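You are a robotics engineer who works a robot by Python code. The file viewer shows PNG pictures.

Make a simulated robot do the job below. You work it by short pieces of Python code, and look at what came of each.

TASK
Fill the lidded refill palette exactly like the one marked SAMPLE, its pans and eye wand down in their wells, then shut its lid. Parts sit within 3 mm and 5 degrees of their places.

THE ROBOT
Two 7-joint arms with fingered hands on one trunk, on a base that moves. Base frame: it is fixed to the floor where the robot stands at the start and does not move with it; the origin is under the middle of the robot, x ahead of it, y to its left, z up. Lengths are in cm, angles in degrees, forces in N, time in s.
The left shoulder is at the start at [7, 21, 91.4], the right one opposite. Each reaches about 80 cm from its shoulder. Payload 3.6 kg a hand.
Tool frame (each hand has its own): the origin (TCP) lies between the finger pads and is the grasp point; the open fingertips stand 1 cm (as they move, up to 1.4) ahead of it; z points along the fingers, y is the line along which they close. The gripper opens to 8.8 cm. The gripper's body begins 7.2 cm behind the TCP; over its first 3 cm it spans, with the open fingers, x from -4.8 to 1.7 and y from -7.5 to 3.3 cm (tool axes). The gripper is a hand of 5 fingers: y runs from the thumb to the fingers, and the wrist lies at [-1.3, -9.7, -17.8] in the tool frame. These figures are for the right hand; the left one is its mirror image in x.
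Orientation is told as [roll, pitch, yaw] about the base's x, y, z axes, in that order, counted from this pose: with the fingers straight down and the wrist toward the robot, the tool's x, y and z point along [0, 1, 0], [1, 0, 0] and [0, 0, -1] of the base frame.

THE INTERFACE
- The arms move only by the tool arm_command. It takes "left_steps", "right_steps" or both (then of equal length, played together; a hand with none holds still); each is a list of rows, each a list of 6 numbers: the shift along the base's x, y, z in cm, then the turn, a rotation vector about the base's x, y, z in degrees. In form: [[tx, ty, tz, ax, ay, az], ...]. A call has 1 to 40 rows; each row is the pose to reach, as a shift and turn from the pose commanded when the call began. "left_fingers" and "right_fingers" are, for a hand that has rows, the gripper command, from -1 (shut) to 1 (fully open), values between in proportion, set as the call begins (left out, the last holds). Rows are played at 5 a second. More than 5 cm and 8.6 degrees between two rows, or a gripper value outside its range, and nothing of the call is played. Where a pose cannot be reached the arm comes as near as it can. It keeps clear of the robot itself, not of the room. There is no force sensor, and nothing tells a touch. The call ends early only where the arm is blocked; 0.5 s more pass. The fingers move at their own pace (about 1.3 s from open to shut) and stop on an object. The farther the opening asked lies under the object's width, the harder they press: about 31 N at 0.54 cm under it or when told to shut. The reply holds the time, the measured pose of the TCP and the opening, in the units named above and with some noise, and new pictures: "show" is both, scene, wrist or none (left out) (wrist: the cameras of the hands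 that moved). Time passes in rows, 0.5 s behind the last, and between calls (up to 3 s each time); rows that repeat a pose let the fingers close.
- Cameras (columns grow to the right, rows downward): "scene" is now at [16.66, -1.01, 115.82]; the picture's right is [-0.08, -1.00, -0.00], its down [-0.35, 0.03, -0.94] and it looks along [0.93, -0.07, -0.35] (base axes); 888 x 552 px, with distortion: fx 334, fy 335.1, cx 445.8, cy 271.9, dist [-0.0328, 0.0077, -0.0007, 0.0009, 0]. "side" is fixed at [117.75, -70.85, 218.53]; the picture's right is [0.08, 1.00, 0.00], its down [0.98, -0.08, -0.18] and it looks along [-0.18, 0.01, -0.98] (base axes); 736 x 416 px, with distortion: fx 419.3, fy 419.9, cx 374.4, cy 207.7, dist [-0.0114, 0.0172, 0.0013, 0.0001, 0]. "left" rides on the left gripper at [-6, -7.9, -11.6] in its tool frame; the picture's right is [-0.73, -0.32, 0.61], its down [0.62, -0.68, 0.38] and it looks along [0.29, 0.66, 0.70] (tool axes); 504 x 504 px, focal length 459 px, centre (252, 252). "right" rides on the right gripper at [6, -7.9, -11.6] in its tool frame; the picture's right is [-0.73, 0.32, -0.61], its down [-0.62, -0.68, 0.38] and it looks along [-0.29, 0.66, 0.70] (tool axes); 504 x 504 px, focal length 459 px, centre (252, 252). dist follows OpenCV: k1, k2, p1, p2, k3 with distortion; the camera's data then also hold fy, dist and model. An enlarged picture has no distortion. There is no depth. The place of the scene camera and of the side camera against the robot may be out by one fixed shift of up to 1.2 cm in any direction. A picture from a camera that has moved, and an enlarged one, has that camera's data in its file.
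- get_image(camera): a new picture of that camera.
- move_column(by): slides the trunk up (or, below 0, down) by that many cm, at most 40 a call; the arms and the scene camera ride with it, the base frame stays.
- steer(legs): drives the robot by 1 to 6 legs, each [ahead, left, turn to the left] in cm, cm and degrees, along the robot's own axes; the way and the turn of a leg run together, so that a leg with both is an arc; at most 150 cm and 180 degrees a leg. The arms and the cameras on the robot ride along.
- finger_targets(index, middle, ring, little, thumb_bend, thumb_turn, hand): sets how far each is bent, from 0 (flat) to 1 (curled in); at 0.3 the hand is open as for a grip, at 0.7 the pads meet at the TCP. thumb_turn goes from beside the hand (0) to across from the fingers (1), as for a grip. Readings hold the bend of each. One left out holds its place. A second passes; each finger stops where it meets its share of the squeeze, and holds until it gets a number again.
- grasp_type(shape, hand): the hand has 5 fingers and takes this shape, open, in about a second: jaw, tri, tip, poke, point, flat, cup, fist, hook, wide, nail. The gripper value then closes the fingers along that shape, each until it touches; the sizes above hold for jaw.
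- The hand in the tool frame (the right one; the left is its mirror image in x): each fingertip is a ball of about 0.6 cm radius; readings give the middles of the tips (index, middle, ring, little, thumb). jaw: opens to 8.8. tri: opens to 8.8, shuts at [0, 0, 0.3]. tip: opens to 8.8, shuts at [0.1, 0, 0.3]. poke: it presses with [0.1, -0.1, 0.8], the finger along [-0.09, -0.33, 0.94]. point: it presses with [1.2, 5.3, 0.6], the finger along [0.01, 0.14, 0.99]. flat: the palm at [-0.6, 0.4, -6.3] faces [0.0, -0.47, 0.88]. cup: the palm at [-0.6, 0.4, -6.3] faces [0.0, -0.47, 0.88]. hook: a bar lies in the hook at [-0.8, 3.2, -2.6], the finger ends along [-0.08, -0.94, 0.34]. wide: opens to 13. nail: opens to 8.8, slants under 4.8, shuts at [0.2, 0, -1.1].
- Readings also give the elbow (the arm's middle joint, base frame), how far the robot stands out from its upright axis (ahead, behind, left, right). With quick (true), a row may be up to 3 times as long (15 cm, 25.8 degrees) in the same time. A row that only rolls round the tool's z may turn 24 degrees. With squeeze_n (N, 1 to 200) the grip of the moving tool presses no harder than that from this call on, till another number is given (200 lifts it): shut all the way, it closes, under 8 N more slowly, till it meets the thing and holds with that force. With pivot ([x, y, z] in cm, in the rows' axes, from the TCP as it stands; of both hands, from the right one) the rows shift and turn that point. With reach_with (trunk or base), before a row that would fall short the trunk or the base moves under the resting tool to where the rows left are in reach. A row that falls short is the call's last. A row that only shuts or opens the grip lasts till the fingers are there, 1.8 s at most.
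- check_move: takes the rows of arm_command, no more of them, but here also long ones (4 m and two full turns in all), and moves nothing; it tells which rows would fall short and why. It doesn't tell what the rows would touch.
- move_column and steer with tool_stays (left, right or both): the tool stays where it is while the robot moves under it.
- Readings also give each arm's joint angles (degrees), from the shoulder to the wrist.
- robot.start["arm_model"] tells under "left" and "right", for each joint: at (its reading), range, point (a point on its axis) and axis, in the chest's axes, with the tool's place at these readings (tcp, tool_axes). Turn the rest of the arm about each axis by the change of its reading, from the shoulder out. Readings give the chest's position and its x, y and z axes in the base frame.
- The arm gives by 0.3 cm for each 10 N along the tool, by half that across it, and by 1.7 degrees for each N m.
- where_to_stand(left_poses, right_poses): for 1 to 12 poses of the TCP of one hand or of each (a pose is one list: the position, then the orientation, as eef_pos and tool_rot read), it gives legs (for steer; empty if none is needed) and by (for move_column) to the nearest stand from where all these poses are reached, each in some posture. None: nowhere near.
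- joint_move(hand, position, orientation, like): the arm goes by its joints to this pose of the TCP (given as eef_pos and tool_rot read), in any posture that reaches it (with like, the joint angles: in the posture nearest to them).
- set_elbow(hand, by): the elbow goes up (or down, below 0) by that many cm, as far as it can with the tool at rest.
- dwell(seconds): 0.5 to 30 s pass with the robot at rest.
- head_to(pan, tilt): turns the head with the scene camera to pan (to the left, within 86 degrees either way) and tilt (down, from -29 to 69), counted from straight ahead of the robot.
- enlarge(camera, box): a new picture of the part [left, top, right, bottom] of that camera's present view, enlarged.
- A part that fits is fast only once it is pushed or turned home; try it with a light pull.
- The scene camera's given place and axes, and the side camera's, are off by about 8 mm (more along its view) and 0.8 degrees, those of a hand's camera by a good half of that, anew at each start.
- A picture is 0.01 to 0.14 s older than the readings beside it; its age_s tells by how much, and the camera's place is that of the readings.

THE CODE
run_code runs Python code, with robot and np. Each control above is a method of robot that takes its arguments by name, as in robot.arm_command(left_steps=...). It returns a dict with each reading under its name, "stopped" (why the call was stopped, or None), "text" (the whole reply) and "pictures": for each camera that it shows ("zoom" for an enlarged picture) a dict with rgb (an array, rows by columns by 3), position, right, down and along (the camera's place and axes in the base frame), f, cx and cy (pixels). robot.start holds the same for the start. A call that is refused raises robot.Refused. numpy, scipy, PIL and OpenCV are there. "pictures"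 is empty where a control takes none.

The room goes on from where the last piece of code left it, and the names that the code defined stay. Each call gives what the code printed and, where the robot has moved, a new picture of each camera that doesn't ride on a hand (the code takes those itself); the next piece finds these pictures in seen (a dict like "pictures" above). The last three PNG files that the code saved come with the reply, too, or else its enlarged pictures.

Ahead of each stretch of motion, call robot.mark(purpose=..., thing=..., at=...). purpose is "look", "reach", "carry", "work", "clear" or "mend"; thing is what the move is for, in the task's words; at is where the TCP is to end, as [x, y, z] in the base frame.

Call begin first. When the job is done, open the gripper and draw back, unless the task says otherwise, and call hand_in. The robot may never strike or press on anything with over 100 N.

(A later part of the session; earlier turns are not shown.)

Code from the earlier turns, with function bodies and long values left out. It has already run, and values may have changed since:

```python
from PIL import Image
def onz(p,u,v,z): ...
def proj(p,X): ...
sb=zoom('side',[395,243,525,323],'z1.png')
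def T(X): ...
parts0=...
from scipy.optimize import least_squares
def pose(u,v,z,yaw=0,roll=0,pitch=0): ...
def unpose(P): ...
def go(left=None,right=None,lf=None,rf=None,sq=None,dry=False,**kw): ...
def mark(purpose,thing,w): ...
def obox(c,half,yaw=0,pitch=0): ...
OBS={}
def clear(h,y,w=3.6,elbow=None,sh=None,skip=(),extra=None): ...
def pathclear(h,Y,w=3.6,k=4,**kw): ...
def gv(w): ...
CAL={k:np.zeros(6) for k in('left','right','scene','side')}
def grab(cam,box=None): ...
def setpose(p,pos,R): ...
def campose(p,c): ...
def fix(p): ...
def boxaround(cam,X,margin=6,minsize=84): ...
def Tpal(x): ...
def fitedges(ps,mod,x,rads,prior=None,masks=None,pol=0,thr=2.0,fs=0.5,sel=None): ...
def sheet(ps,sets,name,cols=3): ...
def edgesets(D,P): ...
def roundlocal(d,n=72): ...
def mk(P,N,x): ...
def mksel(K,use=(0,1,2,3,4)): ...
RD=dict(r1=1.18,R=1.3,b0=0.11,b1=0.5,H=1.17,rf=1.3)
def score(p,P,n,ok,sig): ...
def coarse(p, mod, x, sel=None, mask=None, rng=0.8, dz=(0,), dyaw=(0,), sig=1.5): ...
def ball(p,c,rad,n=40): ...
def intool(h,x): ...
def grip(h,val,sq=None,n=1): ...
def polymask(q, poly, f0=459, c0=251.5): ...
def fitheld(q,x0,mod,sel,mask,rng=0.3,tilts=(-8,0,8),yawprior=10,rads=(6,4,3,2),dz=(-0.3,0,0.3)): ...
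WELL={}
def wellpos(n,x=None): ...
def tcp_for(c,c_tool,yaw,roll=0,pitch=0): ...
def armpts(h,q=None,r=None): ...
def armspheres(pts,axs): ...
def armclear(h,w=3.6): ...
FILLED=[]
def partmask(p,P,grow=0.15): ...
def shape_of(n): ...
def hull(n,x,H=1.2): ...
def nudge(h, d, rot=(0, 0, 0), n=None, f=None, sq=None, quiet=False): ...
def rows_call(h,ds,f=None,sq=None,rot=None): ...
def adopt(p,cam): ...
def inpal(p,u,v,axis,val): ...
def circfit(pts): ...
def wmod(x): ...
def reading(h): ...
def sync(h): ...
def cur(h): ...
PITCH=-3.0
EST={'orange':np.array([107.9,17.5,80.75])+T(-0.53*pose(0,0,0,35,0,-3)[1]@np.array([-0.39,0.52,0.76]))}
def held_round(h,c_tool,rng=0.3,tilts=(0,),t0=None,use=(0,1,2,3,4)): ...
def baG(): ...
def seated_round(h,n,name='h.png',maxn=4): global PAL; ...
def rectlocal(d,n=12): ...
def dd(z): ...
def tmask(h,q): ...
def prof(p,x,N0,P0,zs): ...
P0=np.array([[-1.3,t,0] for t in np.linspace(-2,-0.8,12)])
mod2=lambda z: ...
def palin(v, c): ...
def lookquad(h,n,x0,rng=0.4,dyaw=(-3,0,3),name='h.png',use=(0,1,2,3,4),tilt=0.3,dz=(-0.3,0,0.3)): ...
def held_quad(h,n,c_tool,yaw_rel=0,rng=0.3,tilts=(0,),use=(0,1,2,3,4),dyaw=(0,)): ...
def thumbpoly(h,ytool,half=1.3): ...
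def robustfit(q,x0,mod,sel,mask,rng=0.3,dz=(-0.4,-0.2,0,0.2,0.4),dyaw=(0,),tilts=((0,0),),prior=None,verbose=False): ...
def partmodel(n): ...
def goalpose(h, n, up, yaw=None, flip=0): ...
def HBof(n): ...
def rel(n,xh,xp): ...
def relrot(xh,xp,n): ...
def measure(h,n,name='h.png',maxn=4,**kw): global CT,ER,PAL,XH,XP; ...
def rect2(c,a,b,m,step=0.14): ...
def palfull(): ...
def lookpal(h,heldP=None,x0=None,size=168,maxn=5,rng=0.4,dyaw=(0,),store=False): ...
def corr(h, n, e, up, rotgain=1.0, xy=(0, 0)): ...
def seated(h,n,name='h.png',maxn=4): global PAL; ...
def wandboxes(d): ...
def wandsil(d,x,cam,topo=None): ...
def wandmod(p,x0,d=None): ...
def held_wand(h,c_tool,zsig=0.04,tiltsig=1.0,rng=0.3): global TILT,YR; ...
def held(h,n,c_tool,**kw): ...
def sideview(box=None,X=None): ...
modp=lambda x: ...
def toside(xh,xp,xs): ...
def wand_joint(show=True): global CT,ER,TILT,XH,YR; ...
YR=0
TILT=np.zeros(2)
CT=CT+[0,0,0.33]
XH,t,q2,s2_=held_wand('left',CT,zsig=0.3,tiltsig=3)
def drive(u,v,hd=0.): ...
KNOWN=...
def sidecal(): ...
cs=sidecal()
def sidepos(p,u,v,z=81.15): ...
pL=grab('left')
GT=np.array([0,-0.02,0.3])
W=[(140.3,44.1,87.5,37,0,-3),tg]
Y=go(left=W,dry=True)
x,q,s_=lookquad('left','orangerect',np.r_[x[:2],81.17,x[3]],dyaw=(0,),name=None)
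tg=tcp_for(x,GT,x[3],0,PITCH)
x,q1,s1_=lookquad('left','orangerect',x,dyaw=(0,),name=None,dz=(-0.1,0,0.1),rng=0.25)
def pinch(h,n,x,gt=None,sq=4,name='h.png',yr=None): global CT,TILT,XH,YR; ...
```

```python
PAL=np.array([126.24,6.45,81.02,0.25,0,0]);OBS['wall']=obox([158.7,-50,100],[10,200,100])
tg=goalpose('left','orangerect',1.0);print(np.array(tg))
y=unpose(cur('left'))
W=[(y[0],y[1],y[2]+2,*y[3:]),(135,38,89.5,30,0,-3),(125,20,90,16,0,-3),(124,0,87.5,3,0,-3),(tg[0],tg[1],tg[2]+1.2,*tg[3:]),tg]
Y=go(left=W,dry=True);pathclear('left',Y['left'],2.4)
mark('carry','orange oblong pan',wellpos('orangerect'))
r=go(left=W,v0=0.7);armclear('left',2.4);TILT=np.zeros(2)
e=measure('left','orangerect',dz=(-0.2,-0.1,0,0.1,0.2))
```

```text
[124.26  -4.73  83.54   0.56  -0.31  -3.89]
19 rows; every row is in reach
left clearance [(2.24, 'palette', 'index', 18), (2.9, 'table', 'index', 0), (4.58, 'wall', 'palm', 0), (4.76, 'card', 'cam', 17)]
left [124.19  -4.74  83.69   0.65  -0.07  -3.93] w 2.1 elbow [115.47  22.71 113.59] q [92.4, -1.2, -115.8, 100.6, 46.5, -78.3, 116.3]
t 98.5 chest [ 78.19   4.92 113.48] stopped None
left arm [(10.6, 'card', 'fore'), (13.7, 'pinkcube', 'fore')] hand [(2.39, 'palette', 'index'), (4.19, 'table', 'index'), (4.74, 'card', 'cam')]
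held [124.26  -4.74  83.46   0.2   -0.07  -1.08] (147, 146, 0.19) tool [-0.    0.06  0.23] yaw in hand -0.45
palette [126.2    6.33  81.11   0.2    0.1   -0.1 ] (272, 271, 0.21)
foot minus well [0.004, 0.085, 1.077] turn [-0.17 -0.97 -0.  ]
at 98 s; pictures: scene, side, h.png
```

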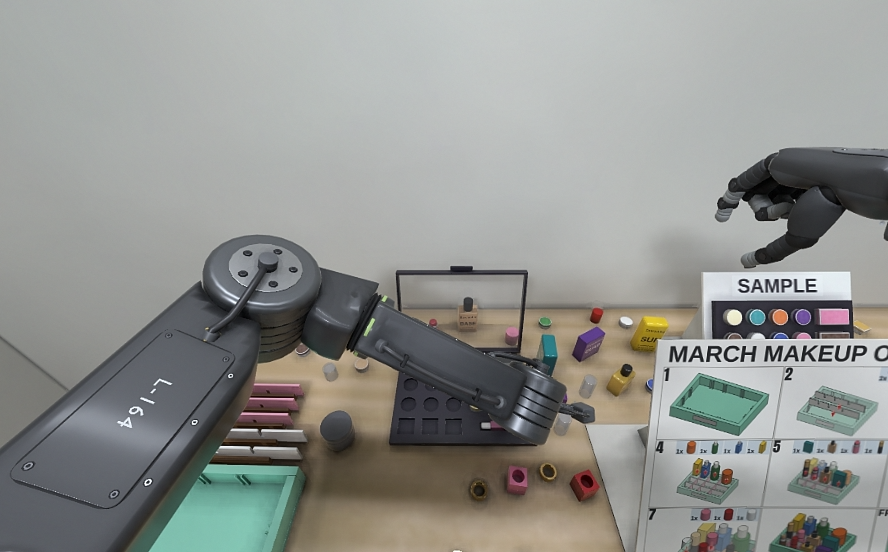

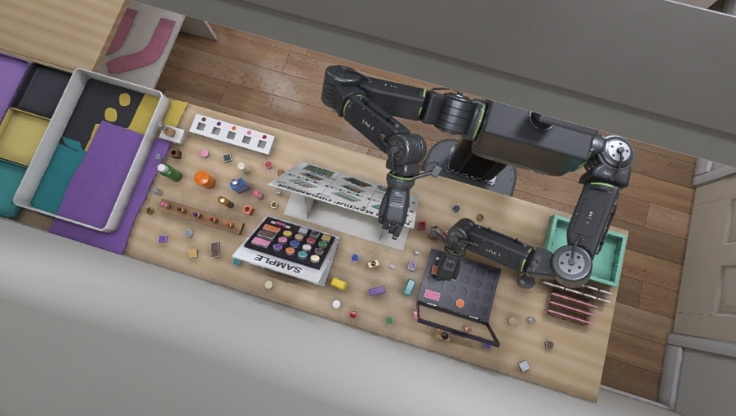

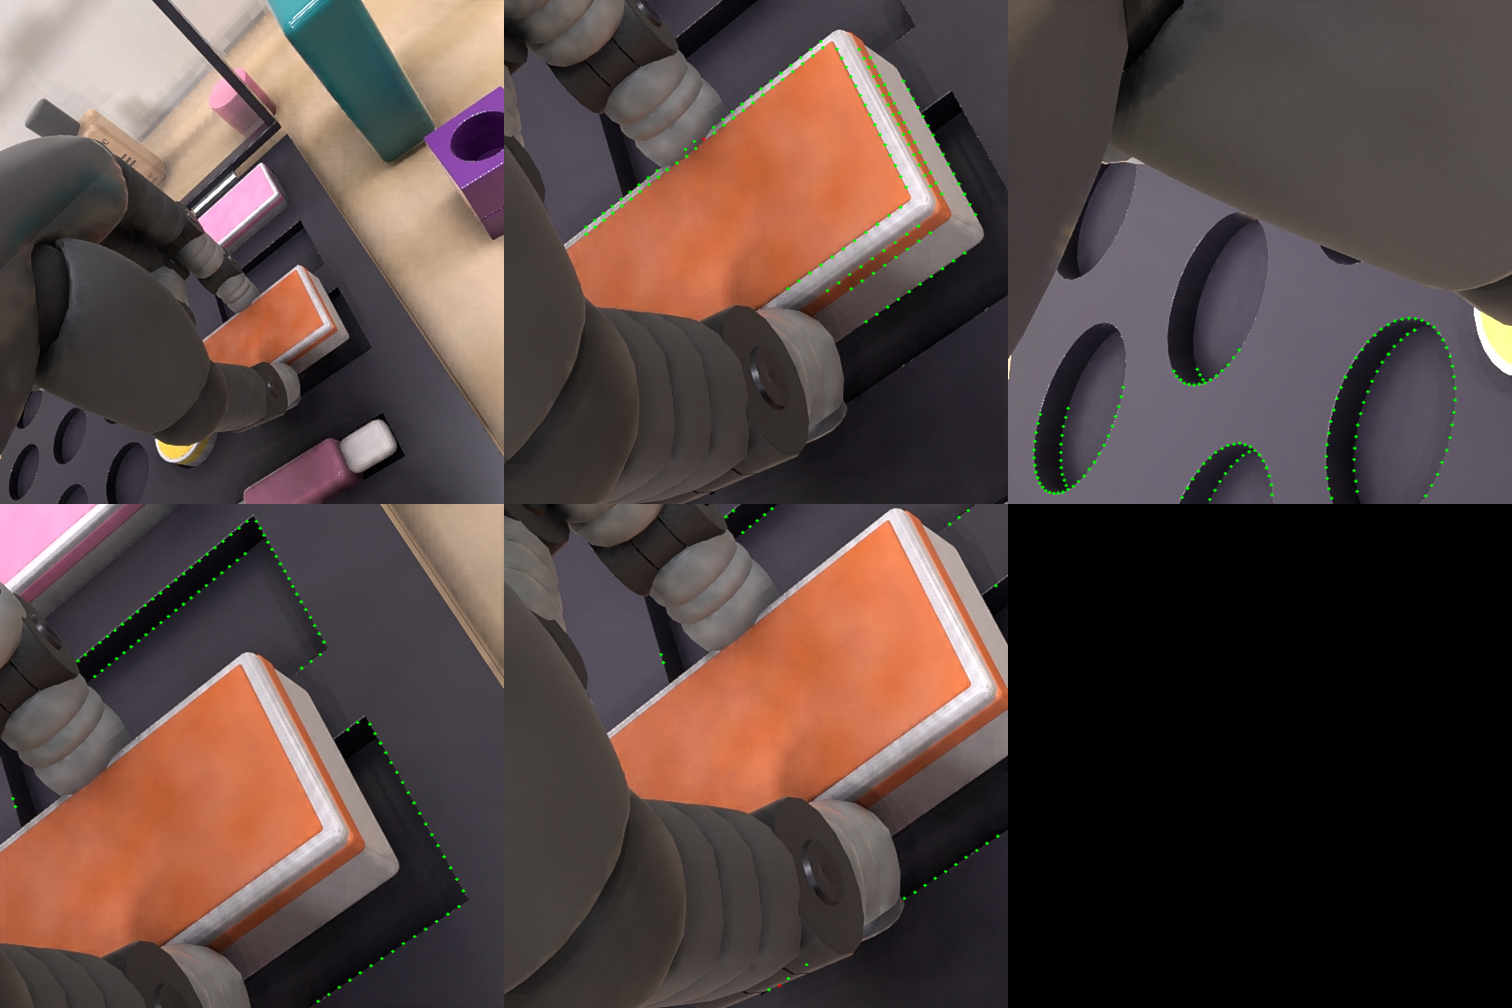

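```python
def insert(h,n,e,depth=None,**kw):
    d,rot=corr(h,n,e,0.14,1.0 if np.abs(ER).max()>0.35 else 0.0);nudge(h,d,rot,n=2)
    e=measure(h,n,name='z0.png',**kw)
    for it in range(2):
        if np.hypot(*e[:2])<0.075 and abs(ER[2])<0.7: break
        d,rot=corr(h,n,e,min(e[2],0.14),1.0 if abs(ER[2])>0.4 else 0.0);d[:2]*=0.85;nudge(h,d,rot,n=1);e=measure(h,n,name='z0.png',**kw)
    dep=depth or min(0.42,CT[2]+0.07);dz=e[2]+dep;c=-0.8*e[:2]
    rows_call(h,[(c[0],c[1],-min(e[2],dz/3)),(c[0],c[1],-dz*0.66),(c[0],c[1],-dz)])
    kw=dict(kw)
    if n!='wand': kw['use']=(0,2,3) if shape_of(n)=='round' else (0,1,2,3)
    return measure(h,n,name='h.png',**kw)
e=insert('left','orangerect',e,dz=(-0.1,0,0.1))
```

```text
t 99.2 left [124.3   -4.71  82.77   0.67   0.04  -3.13] moved [ 0.12  0.04 -0.92] asked [ 0.02 -0.09 -0.94] w 2.22
held [124.37  -4.77  82.58   2.73  -0.79   0.6 ] (153, 151, 0.21) tool [-0.07  0.05  0.19] yaw in hand 2.06
palette [126.22   6.4   81.04   0.16   0.08  -0.13] (205, 204, 0.22)
foot minus well [0.047, -0.032, 0.258] turn [-0.9   0.69  2.57]
t 99.9 left [124.11  -4.77  82.55  -2.     1.08  -3.48] moved [-0.19 -0.06 -0.23] asked [-0.05  0.01 -0.12] w 2.08
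held [124.19  -4.77  82.31  -2.03   0.98  -0.7 ] (148, 147, 0.16) tool [-0.01  0.06  0.24] yaw in hand -0.03
palette [126.16   6.42  80.98   0.03   0.13  -0.13] (189, 188, 0.23)
foot minus well [-0.018, -0.022, 0.064] turn [ 0.82 -0.61 -2.06]
t 100.5 left [124.21  -4.56  82.57  -0.17   0.28  -3.12] moved [0.09 0.2  0.02] asked [0.03 0.03 0.  ] w 2.08
held [124.28  -4.57  82.33  -0.4    0.24  -0.41] (148, 146, 0.18) tool [-0.    0.06  0.24] yaw in hand -0.23
palette [126.16   6.59  81.     0.57   0.03  -0.12] (183, 183, 0.22)
foot minus well [-0.033, 0.015, 0.041] turn [ 0.21 -0.29 -0.97]
t 101.4 left [124.3   -4.65  82.41  -0.14   0.14  -3.02] moved [ 0.09 -0.09 -0.16] asked [ 0.03 -0.01 -0.35] w 2.08
held [124.38  -4.65  82.13   0.13   1.71  -0.89] (123, 123, 0.12) tool [0.01 0.07 0.28] yaw in hand 0.27
palette [126.26   6.48  81.09   0.15   0.08  -0.15] (188, 188, 0.21)
foot minus well [0.062, 0.068, -0.235] turn [ 1.63 -0.74 -0.03]
at 101 s; pictures: scene, side, z0.png, h.png
```

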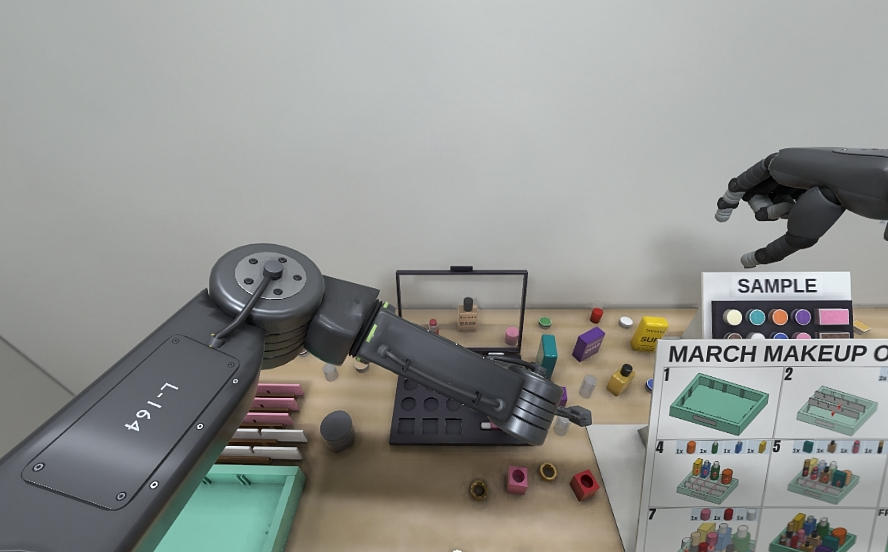

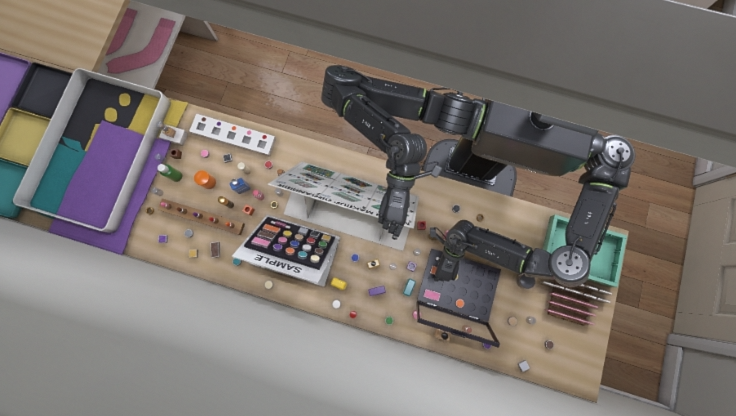

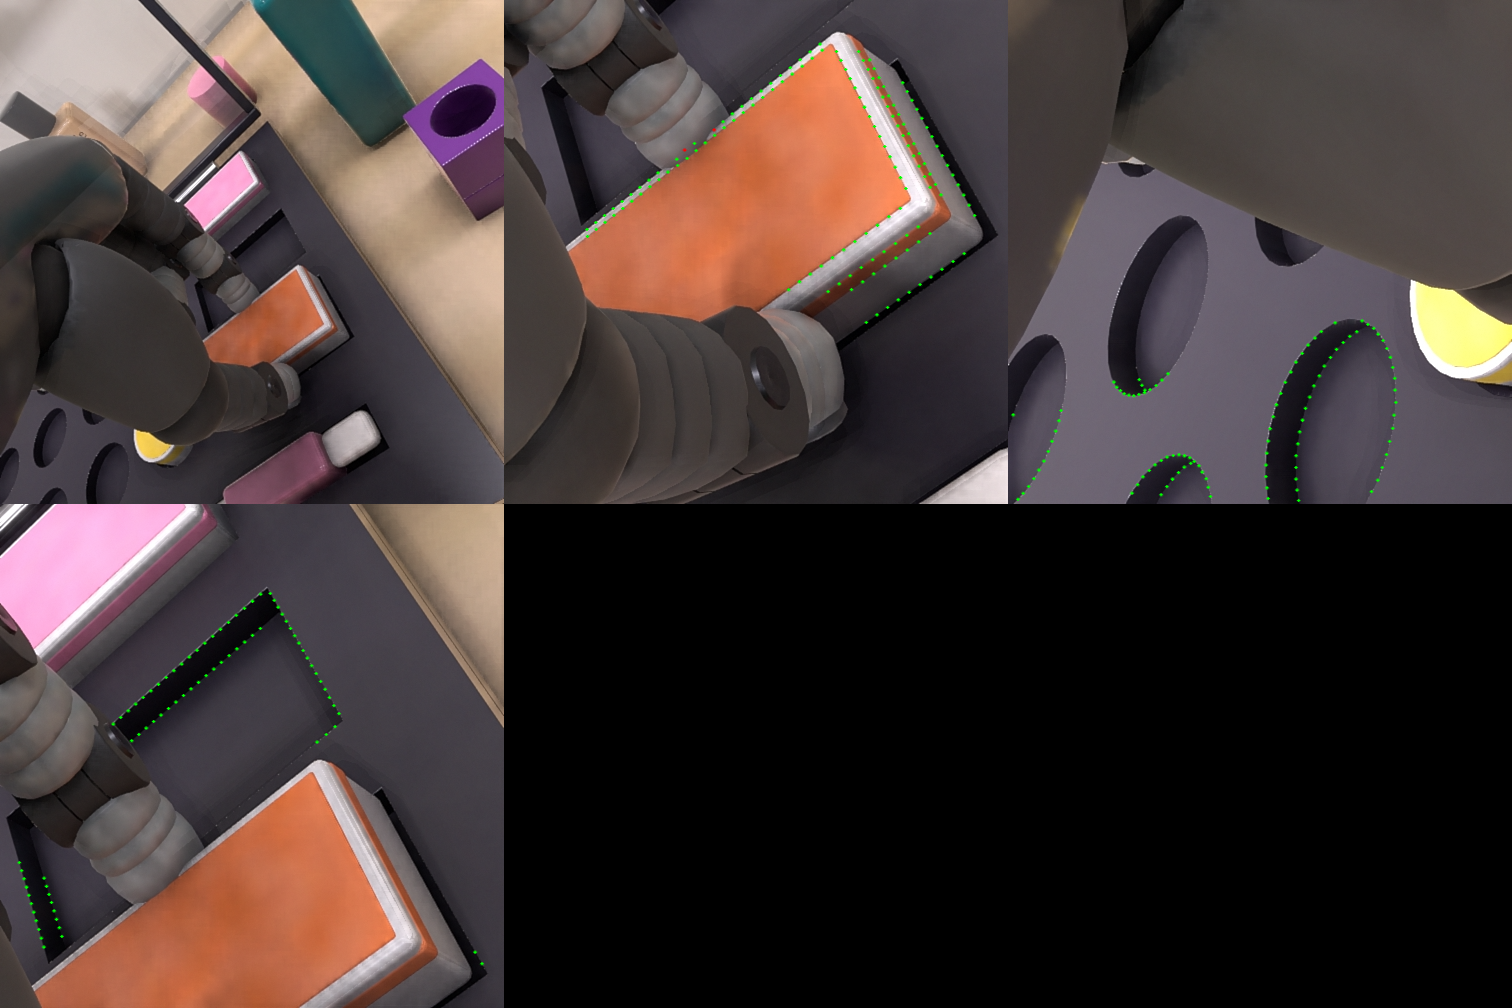

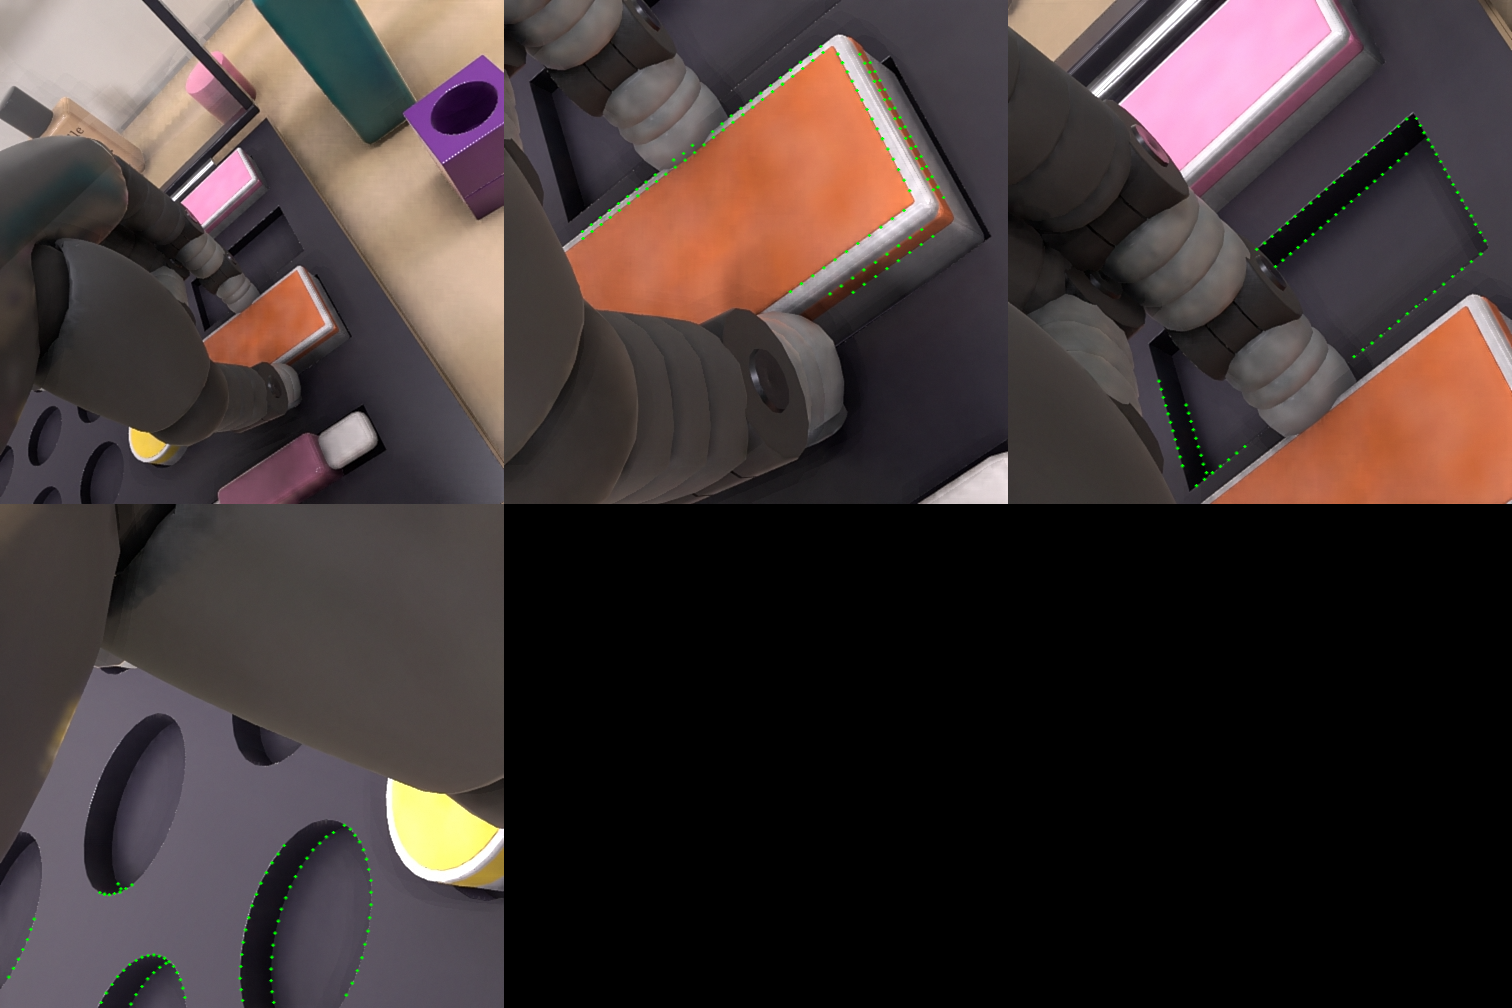

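```python
def robustfit(q,x0,mod,sel,mask,rng=0.3,dz=(-0.4,-0.2,0,0.2,0.4),dyaw=(0,),tilts=((0,0),),prior=None,verbose=False,stick=0.0):
    C=[np.array(x0,float)]
    for tl in tilts:
        xs=np.array(x0,float);xs[4:6]+=tl
        for s in dz: C.append(coarse(q,mod,xs,sel,mask,rng,(s,),dyaw,sig=1.6))
    best=None
    for x in C:
        try: x,D,st=fitedges([q],mod,x,(3,2.5,2),sel=sel,thr=1,prior=prior,masks=None if mask is None else [mask])
        except Exception as ex: continue
        p,e,n,ok=D[0];rs=((proj(p,mod(x)[0])-e)*n).sum(1)[ok];sc_=np.exp(-(rs/0.45)**2).sum()
        dev=np.linalg.norm((x-x0)/[.15,.15,.15,1,1.5,1.5]);sc_*=1-STICK*min(dev,3)
        if verbose: print(x,st,sc_)
        if best is None or sc_>best[0]:best=(sc_,x,D,st)
    return best[1:]
STICK=0.04
mark('clear','orange oblong pan',wellpos('orangerect')+[0,0,1.3])
r=grip('left',gv(3.1));seated('left','orangerect')
a=grab('side',[500,340,570,390]);Image.fromarray(a['rgb']).save('z0.png');asq=a
```

```text
t 102.6 w 3.14 tips [-0.07, 2.11, 0.28] [0.02, -2.36, 0.18] [124.33  -4.65  82.38  -0.12   0.12  -2.96]
palette [126.25   6.49  81.14   0.14   0.09  -0.16] (189, 189, 0.21)
orangerect top minus well [0.072, 0.04, 0.794] turn [ 0.05  0.15 -0.07] (146, 146, 0.09)
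at 103 s; pictures: scene, side, h.png, z0.png
```

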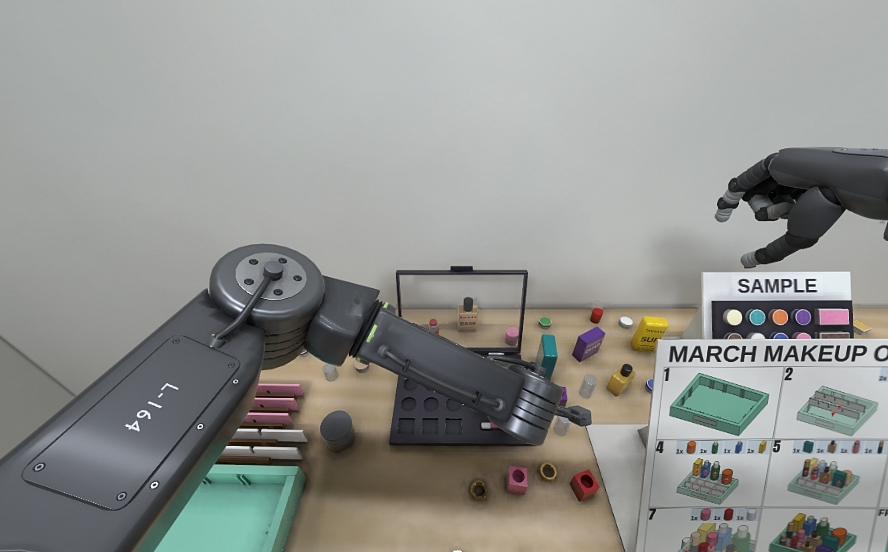

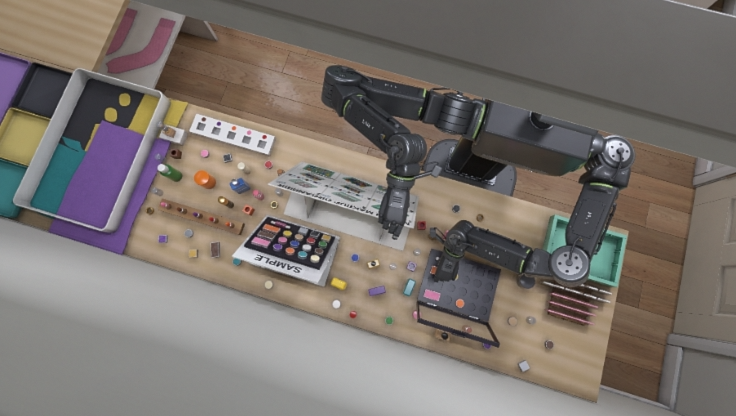

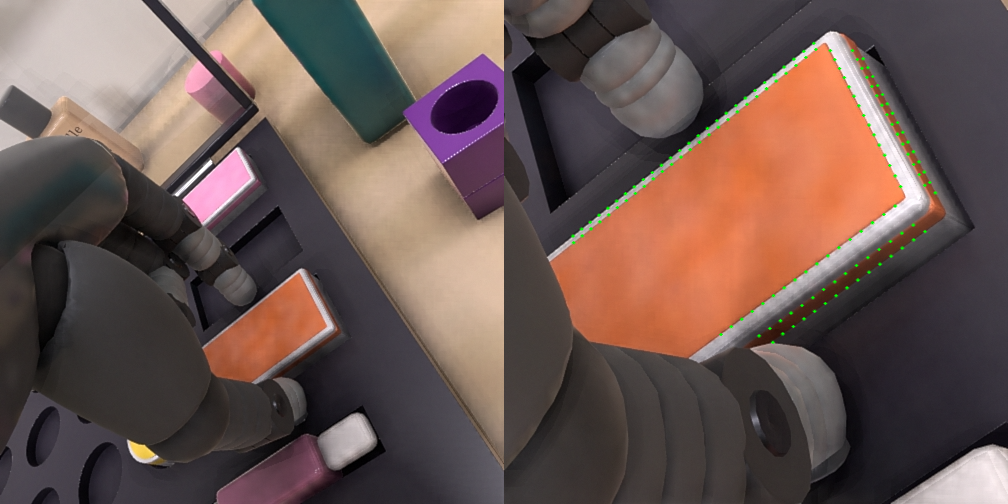

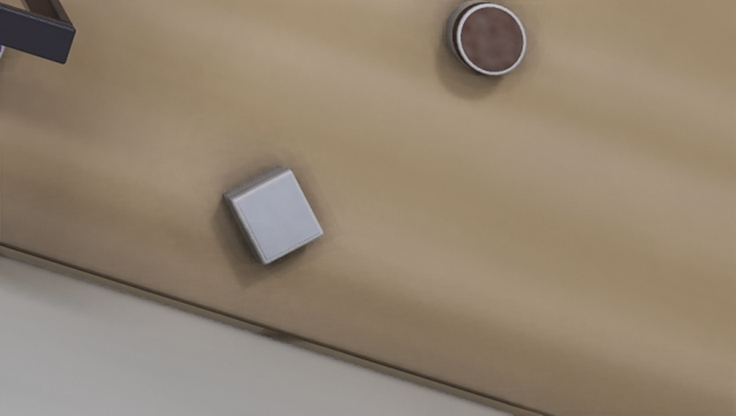

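```python
FILLED.append('orangerect');CAL['side']=cs.copy()
def quadpose(p,corners):
    pp=dict(p);fix(pp);C=np.array([T(onz(pp,*c,81.13)) for c in corners]);c=C.mean(0);ang=[]
    for i in range(4):
        d=C[(i+1)%4]-C[i];ang.append((np.degrees(np.arctan2(d[1],d[0]))+45)%90-45 if False else np.degrees(np.arctan2(d[1],d[0]))%90)
    return c,ang,[round(np.linalg.norm(C[(i+1)%4]-C[i]),2) for i in range(4)]
c,ang,ln=quadpose(asq,[(290,169),(323,232),(267,264),(233,199)]);print(c,ang,ln)
ya=np.mean(ang)
for yw in(ya,ya-90): print(yw,clear('left',(c[0],c[1],81.45,yw,0,-3),3.9)[:4],clear('left',(c[0],c[1],84.2,yw,0,-3),3.9)[:2])
```

```text
[144.63  28.88  81.13] [np.float64(42.7857388987328), np.float64(44.67621098296235), np.float64(42.93184694301044), np.float64(42.93817856131278)] [np.float64(2.51), np.float64(2.46), np.float64(2.58), np.float64(2.47)]
43.33299384650459 [(1.11, 'wall', 'index'), (1.41, 'lidwin', 'cam'), (1.43, 'lidL', 'cam'), (1.95, 'table', 'index')] [(1.04, 'lidwin', 'cam'), (1.06, 'lidL', 'cam')]
-46.66700615349541 [(-0.71, 'wall', 'palm'), (1.95, 'table', 'index'), (8.72, 'clear1', 'cam'), (9.0, 'palette', 'tips')] [(-0.71, 'wall', 'palm'), (4.7, 'table', 'index')]
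at 103 s; pictures: none, as the robot has not moved
```

```python
for rl in(0,-5,-10,-15): print(rl,clear('left',(c[0],c[1],81.45,ya,rl,-3),3.8)[:4])
EST['silversq']=np.r_[c[:2],81.15,ya];RL=-10
y=unpose(cur('left'));tg=tcp_for(EST['silversq'][:3]+[0,0,2.6],GT,ya,RL,PITCH)
W=[(y[0],y[1],y[2]+2.2,*y[3:]),(124.5,3,89,5,0,-3),(127,24,90,20,-5,-3),(138,31.5,88.5,36,-10,-3),(143.8,29.5,85.5,ya,RL,-3),tg]
Y=go(left=W,dry=True);pathclear('left',Y['left'],3.8)
```

```text
0 [(1.13, 'wall', 'index'), (1.41, 'lidwin', 'cam'), (1.43, 'lidL', 'cam'), (1.95, 'table', 'index')]
-5 [(1.31, 'wall', 'index'), (1.76, 'lidwin', 'cam'), (1.77, 'lidL', 'cam'), (1.95, 'table', 'index')]
-10 [(1.45, 'wall', 'index'), (1.95, 'table', 'index'), (2.49, 'lidL', 'cam'), (2.49, 'lidwin', 'cam')]
-15 [(1.51, 'wall', 'index'), (1.94, 'table', 'index'), (3.37, 'lidL', 'cam'), (3.4, 'lidwin', 'cam')]
18 rows; every row is in reach
left clearance [(1.48, 'wall', 'index', 17), (2.01, 'palette', 'index', 0), (2.53, 'lidL', 'cam', 17), (2.53, 'lidT', 'cam', 17)]
at 103 s; pictures: scene, side
```

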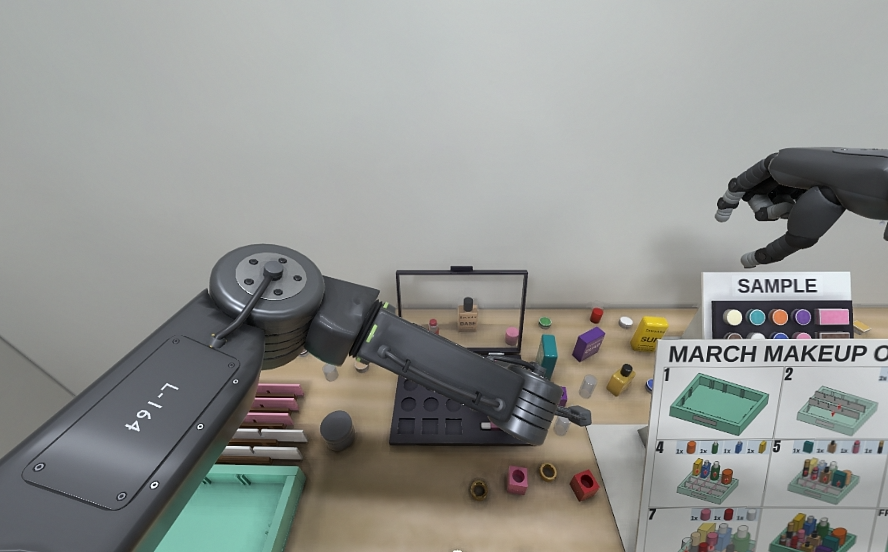

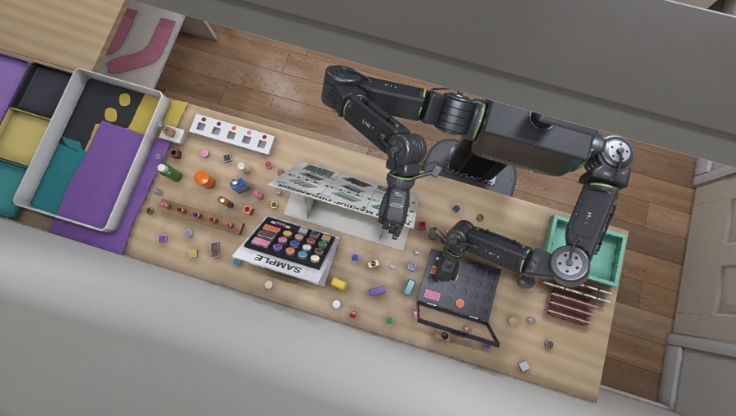

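```python
def gtool(roll=0,pitch=PITCH,hgt=0.18):
    R=pose(0,0,0,0,roll,pitch)[1];return np.array([0,-0.02,0.5])+R.T@np.array([0,0,hgt])
mark('reach','silver square pan',EST['silversq'])
r=go(left=W,v0=0.7);armclear('left')
x,q,s_=lookquad('left','silversq',EST['silversq'],dyaw=(-2,0,2),name=None)
sheet([grab('left'),q],[[],s_],'h.png')
```

```text
left [144.49  28.82  83.82  43.1   -9.8   -2.9 ] w 3.05 elbow [112.24  40.07 113.89] q [93.5, 31.5, -121.3, 77.2, 53.0, -58.7, 112.9]
t 106.7 chest [ 78.24   4.97 113.58] stopped None
left arm [(8.4, 'lidL', 'fore'), (8.4, 'lidT', 'fore')] hand [(1.64, 'wall', 'index'), (2.43, 'lidL', 'cam'), (2.45, 'lidT', 'cam')]
silversq [144.68  28.88  81.21  42.35   0.28  -0.16] (112, 110, 0.28)
at 107 s; pictures: scene, side, h.png
```

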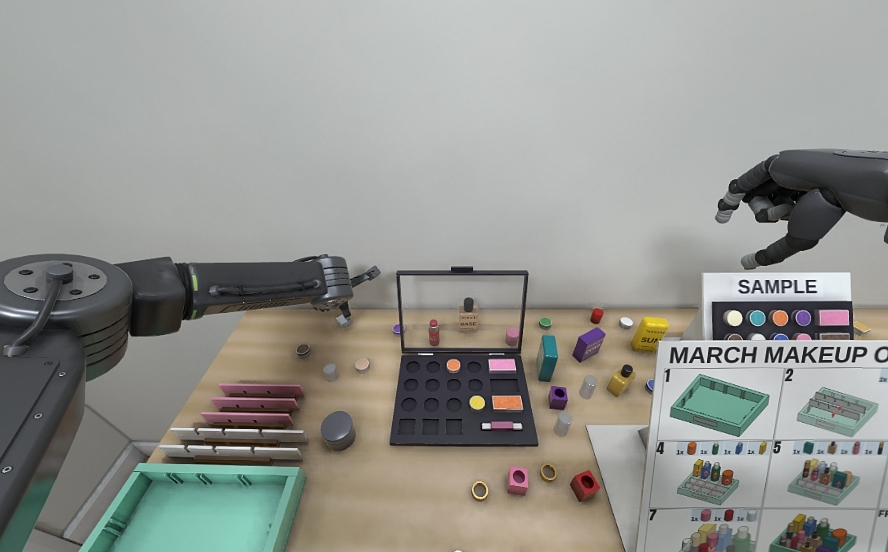

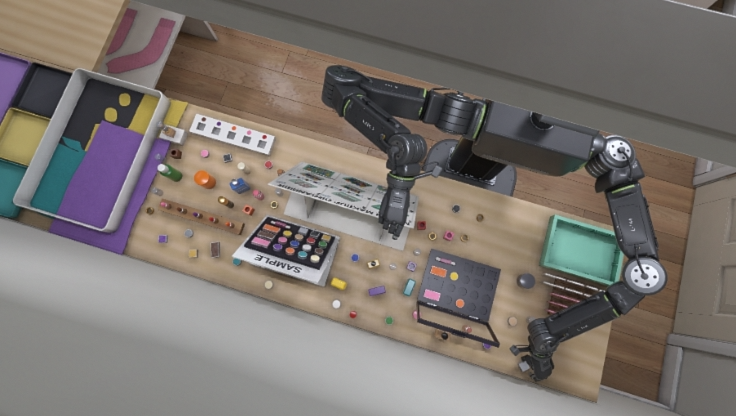

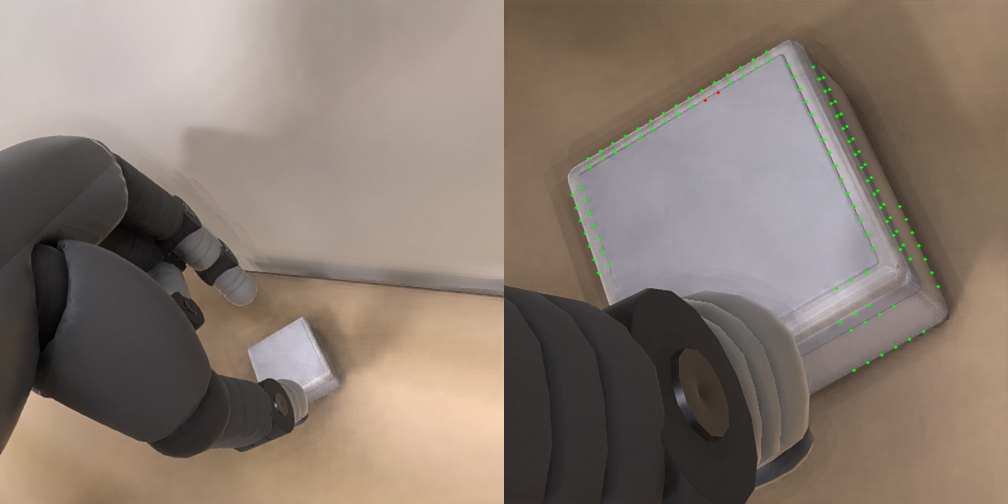

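```python
def descend(h,n,x,yaw,roll=0,op=3.8,pitch=PITCH,dzoff=0.0):
    gt=gtool(roll,pitch);tg=tcp_for(x[:3]+[0,0,dzoff],gt,yaw,roll,pitch)
    kw={h:[tg],('lf' if h=='left' else 'rf'):gv(op) if op else None}
    go(v0=0.9,v1=0.4,acc=0.5,**kw)
    if shape_of(n)=='round': x,q,s_=lookrnd(h,x,name=None,rng=0.25)
    else: x,q,s_=lookquad(h,n,x,dyaw=(0,),name=None,dz=(-0.1,0,0.1),rng=0.25)
    print('before',intool(h,x)[0],'want',gt);sheet([grab(h),q],[[],s_],'z0.png');return x,gt
def lookrnd(h,c,name='h.png',rng=0.4,extra=None,dz=(-0.3,0,0.3)):
    P,N,K=roundlocal(RD);mod=lambda x:mk(P,N,x);x0=np.r_[c[:3],0,0,0]
    q=grab(h,boxaround(h,mod(x0)[0],12));m=tmask(h,q)
    if extra is not None: m|=extra(q)
    x,D,st=robustfit(q,x0,mod,mksel(K),m,rng,dz,prior=lambda x:np.r_[x[3]*10,x[4:]/0.3]);print('round',x,st)
    s_=edgesets(D,mod(x)[0])[0]
    if name: sheet([grab(h),q],[[],s_],name)
    return x,q,s_
x,gt=descend('left','silversq',x,x[3],RL)
if np.abs(intool('left',x)[0]-gt).max()<0.3: pinch('left','silversq',x,gt)
```

```text
left [144.59  28.99  81.63  42.71 -10.19  -3.34] w 3.66 elbow [112.39  39.69 112.16] q [90.6, 30.7, -121.3, 74.9, 50.4, -56.6, 114.3]
t 108.1 chest [ 78.24   4.97 113.58] stopped None
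silversq [144.61  28.92  81.25  42.46   0.44   0.09] (149, 140, 0.28)
before [ 0.01 -0.05  0.38] want [-0.03 -0.01  0.32]
t 109.7 left [144.61  28.98  81.59  42.78 -10.05  -3.31] moved [ 0.02 -0.   -0.05] asked [ 0.    0.   -0.07] w 2.25
tips [0.06, 1.79, 0.39] [0.02, -1.71, 0.28]
held [144.76  29.03  81.36  43.5    0.58  -0.09] (98, 91, 0.3) tool [-0.02  0.13  0.25] yaw in hand 0.72
at 110 s; pictures: scene, side, z0.png, h.png
```

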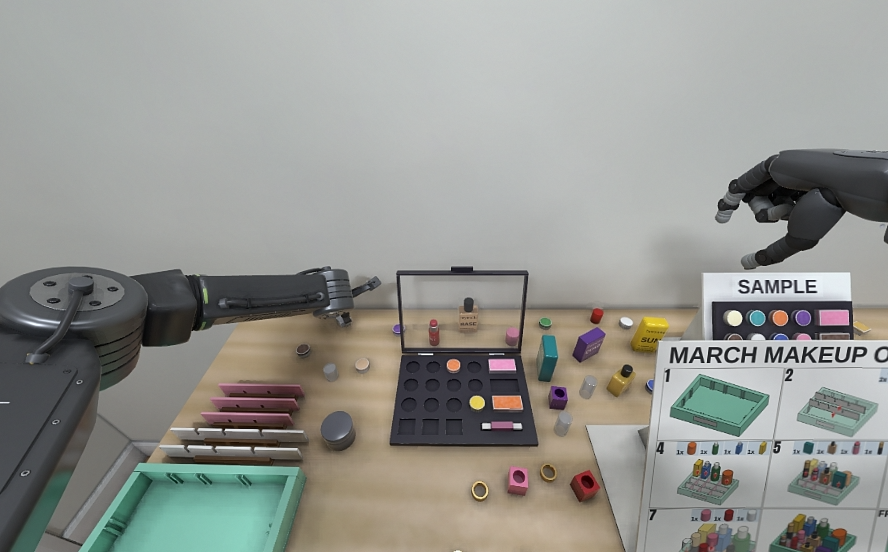

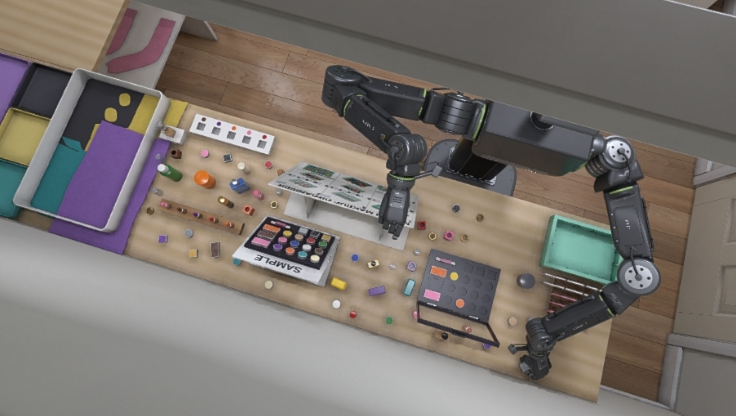

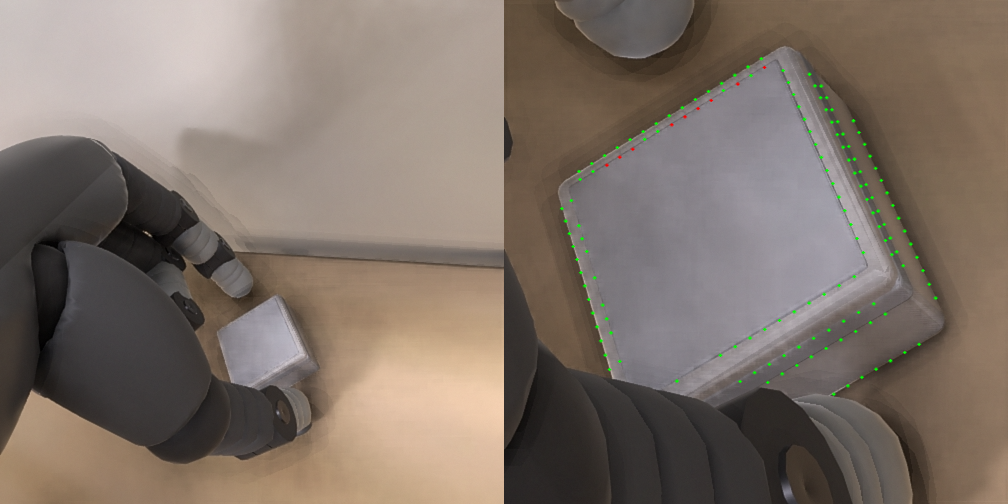

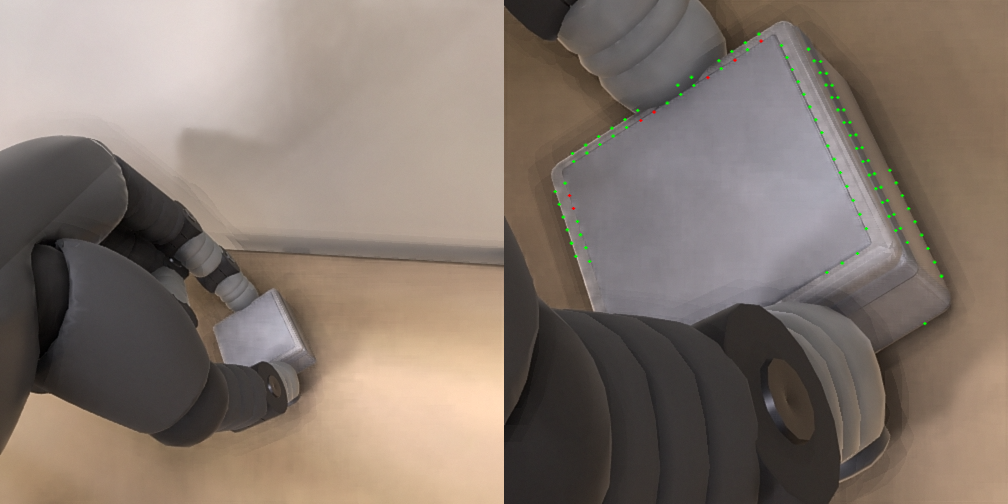

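```python
def goal2(h,n,up,yaw,roll,pitch=PITCH):
    # as picked (part level at this roll and pitch), foot 'up' over the rim
    return tcp_for(wellpos(n)+[0,0,HBof(n)+up],CT,yaw,roll,pitch)
PAL=np.array([126.22,6.44,81.05,0.2,0,0])
tg=goal2('left','silversq',0.9,0.2-YR,RL);y=unpose(cur('left'))
W=[(y[0]-0.2,y[1],y[2]+2,*y[3:]),(137,30.5,88.5,36,RL,-3),(126,22,89.5,20,RL,-3),(120.8,8,87,3,RL,-3),(tg[0],tg[1],tg[2]+1.2,*tg[3:]),tg]
Y=go(left=W,dry=True);pathclear('left',Y['left'],2.4)
mark('carry','silver square pan',wellpos('silversq'))
r=go(left=W,v0=0.7);armclear('left',2.4);TILT=np.zeros(2)
e=measure('left','silversq',dz=(-0.1,0,0.1))
XHa=XH.copy();xb,t,q2,s2_=held('left','silversq',CT,use=(1,4),dz=(-0.1,0,0.1));print(rel('silversq',xb,XP),relrot(xb,XP,'silversq'));sheet([q2],[s2_],'z0.png')
```

```text
16 rows; every row is in reach
left clearance [(1.8, 'wall', 'index', 0), (2.14, 'palette', 'index', 15), (2.59, 'lidL', 'cam', 0), (2.6, 'lidwin', 'cam', 0)]
left [120.23   4.47  83.56  -0.79  -9.9   -2.8 ] w 2.22 elbow [114.37  34.31 113.77] q [93.8, 20.4, -121.0, 125.4, 31.8, -73.4, 126.1]
t 113.4 chest [ 78.18   4.92 113.3 ] stopped None
left arm [(16.6, 'palette', 'fore'), (16.7, 'table', 'fore')] hand [(2.22, 'palette', 'index'), (4.02, 'table', 'index'), (6.51, 'ring2', 'tips')]
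held [120.37   4.38  83.34  -1.02   0.25   0.22] (104, 97, 0.29) tool [-0.05  0.13  0.24] yaw in hand -0.23
palette [126.28   6.38  81.09   0.3    0.15  -0.12] (605, 603, 0.22)
foot minus well [-0.081, -0.016, 0.962] turn [ 0.1   0.34 -1.32]
held [120.36   4.38  83.35  -0.96   0.31   0.48] (37, 36, 0.08) tool [-0.05  0.13  0.24] yaw in hand -0.17
[-0.09 -0.02  0.97] [ 0.18  0.59 -1.26]
at 113 s; pictures: scene, side, h.png, z0.png
```

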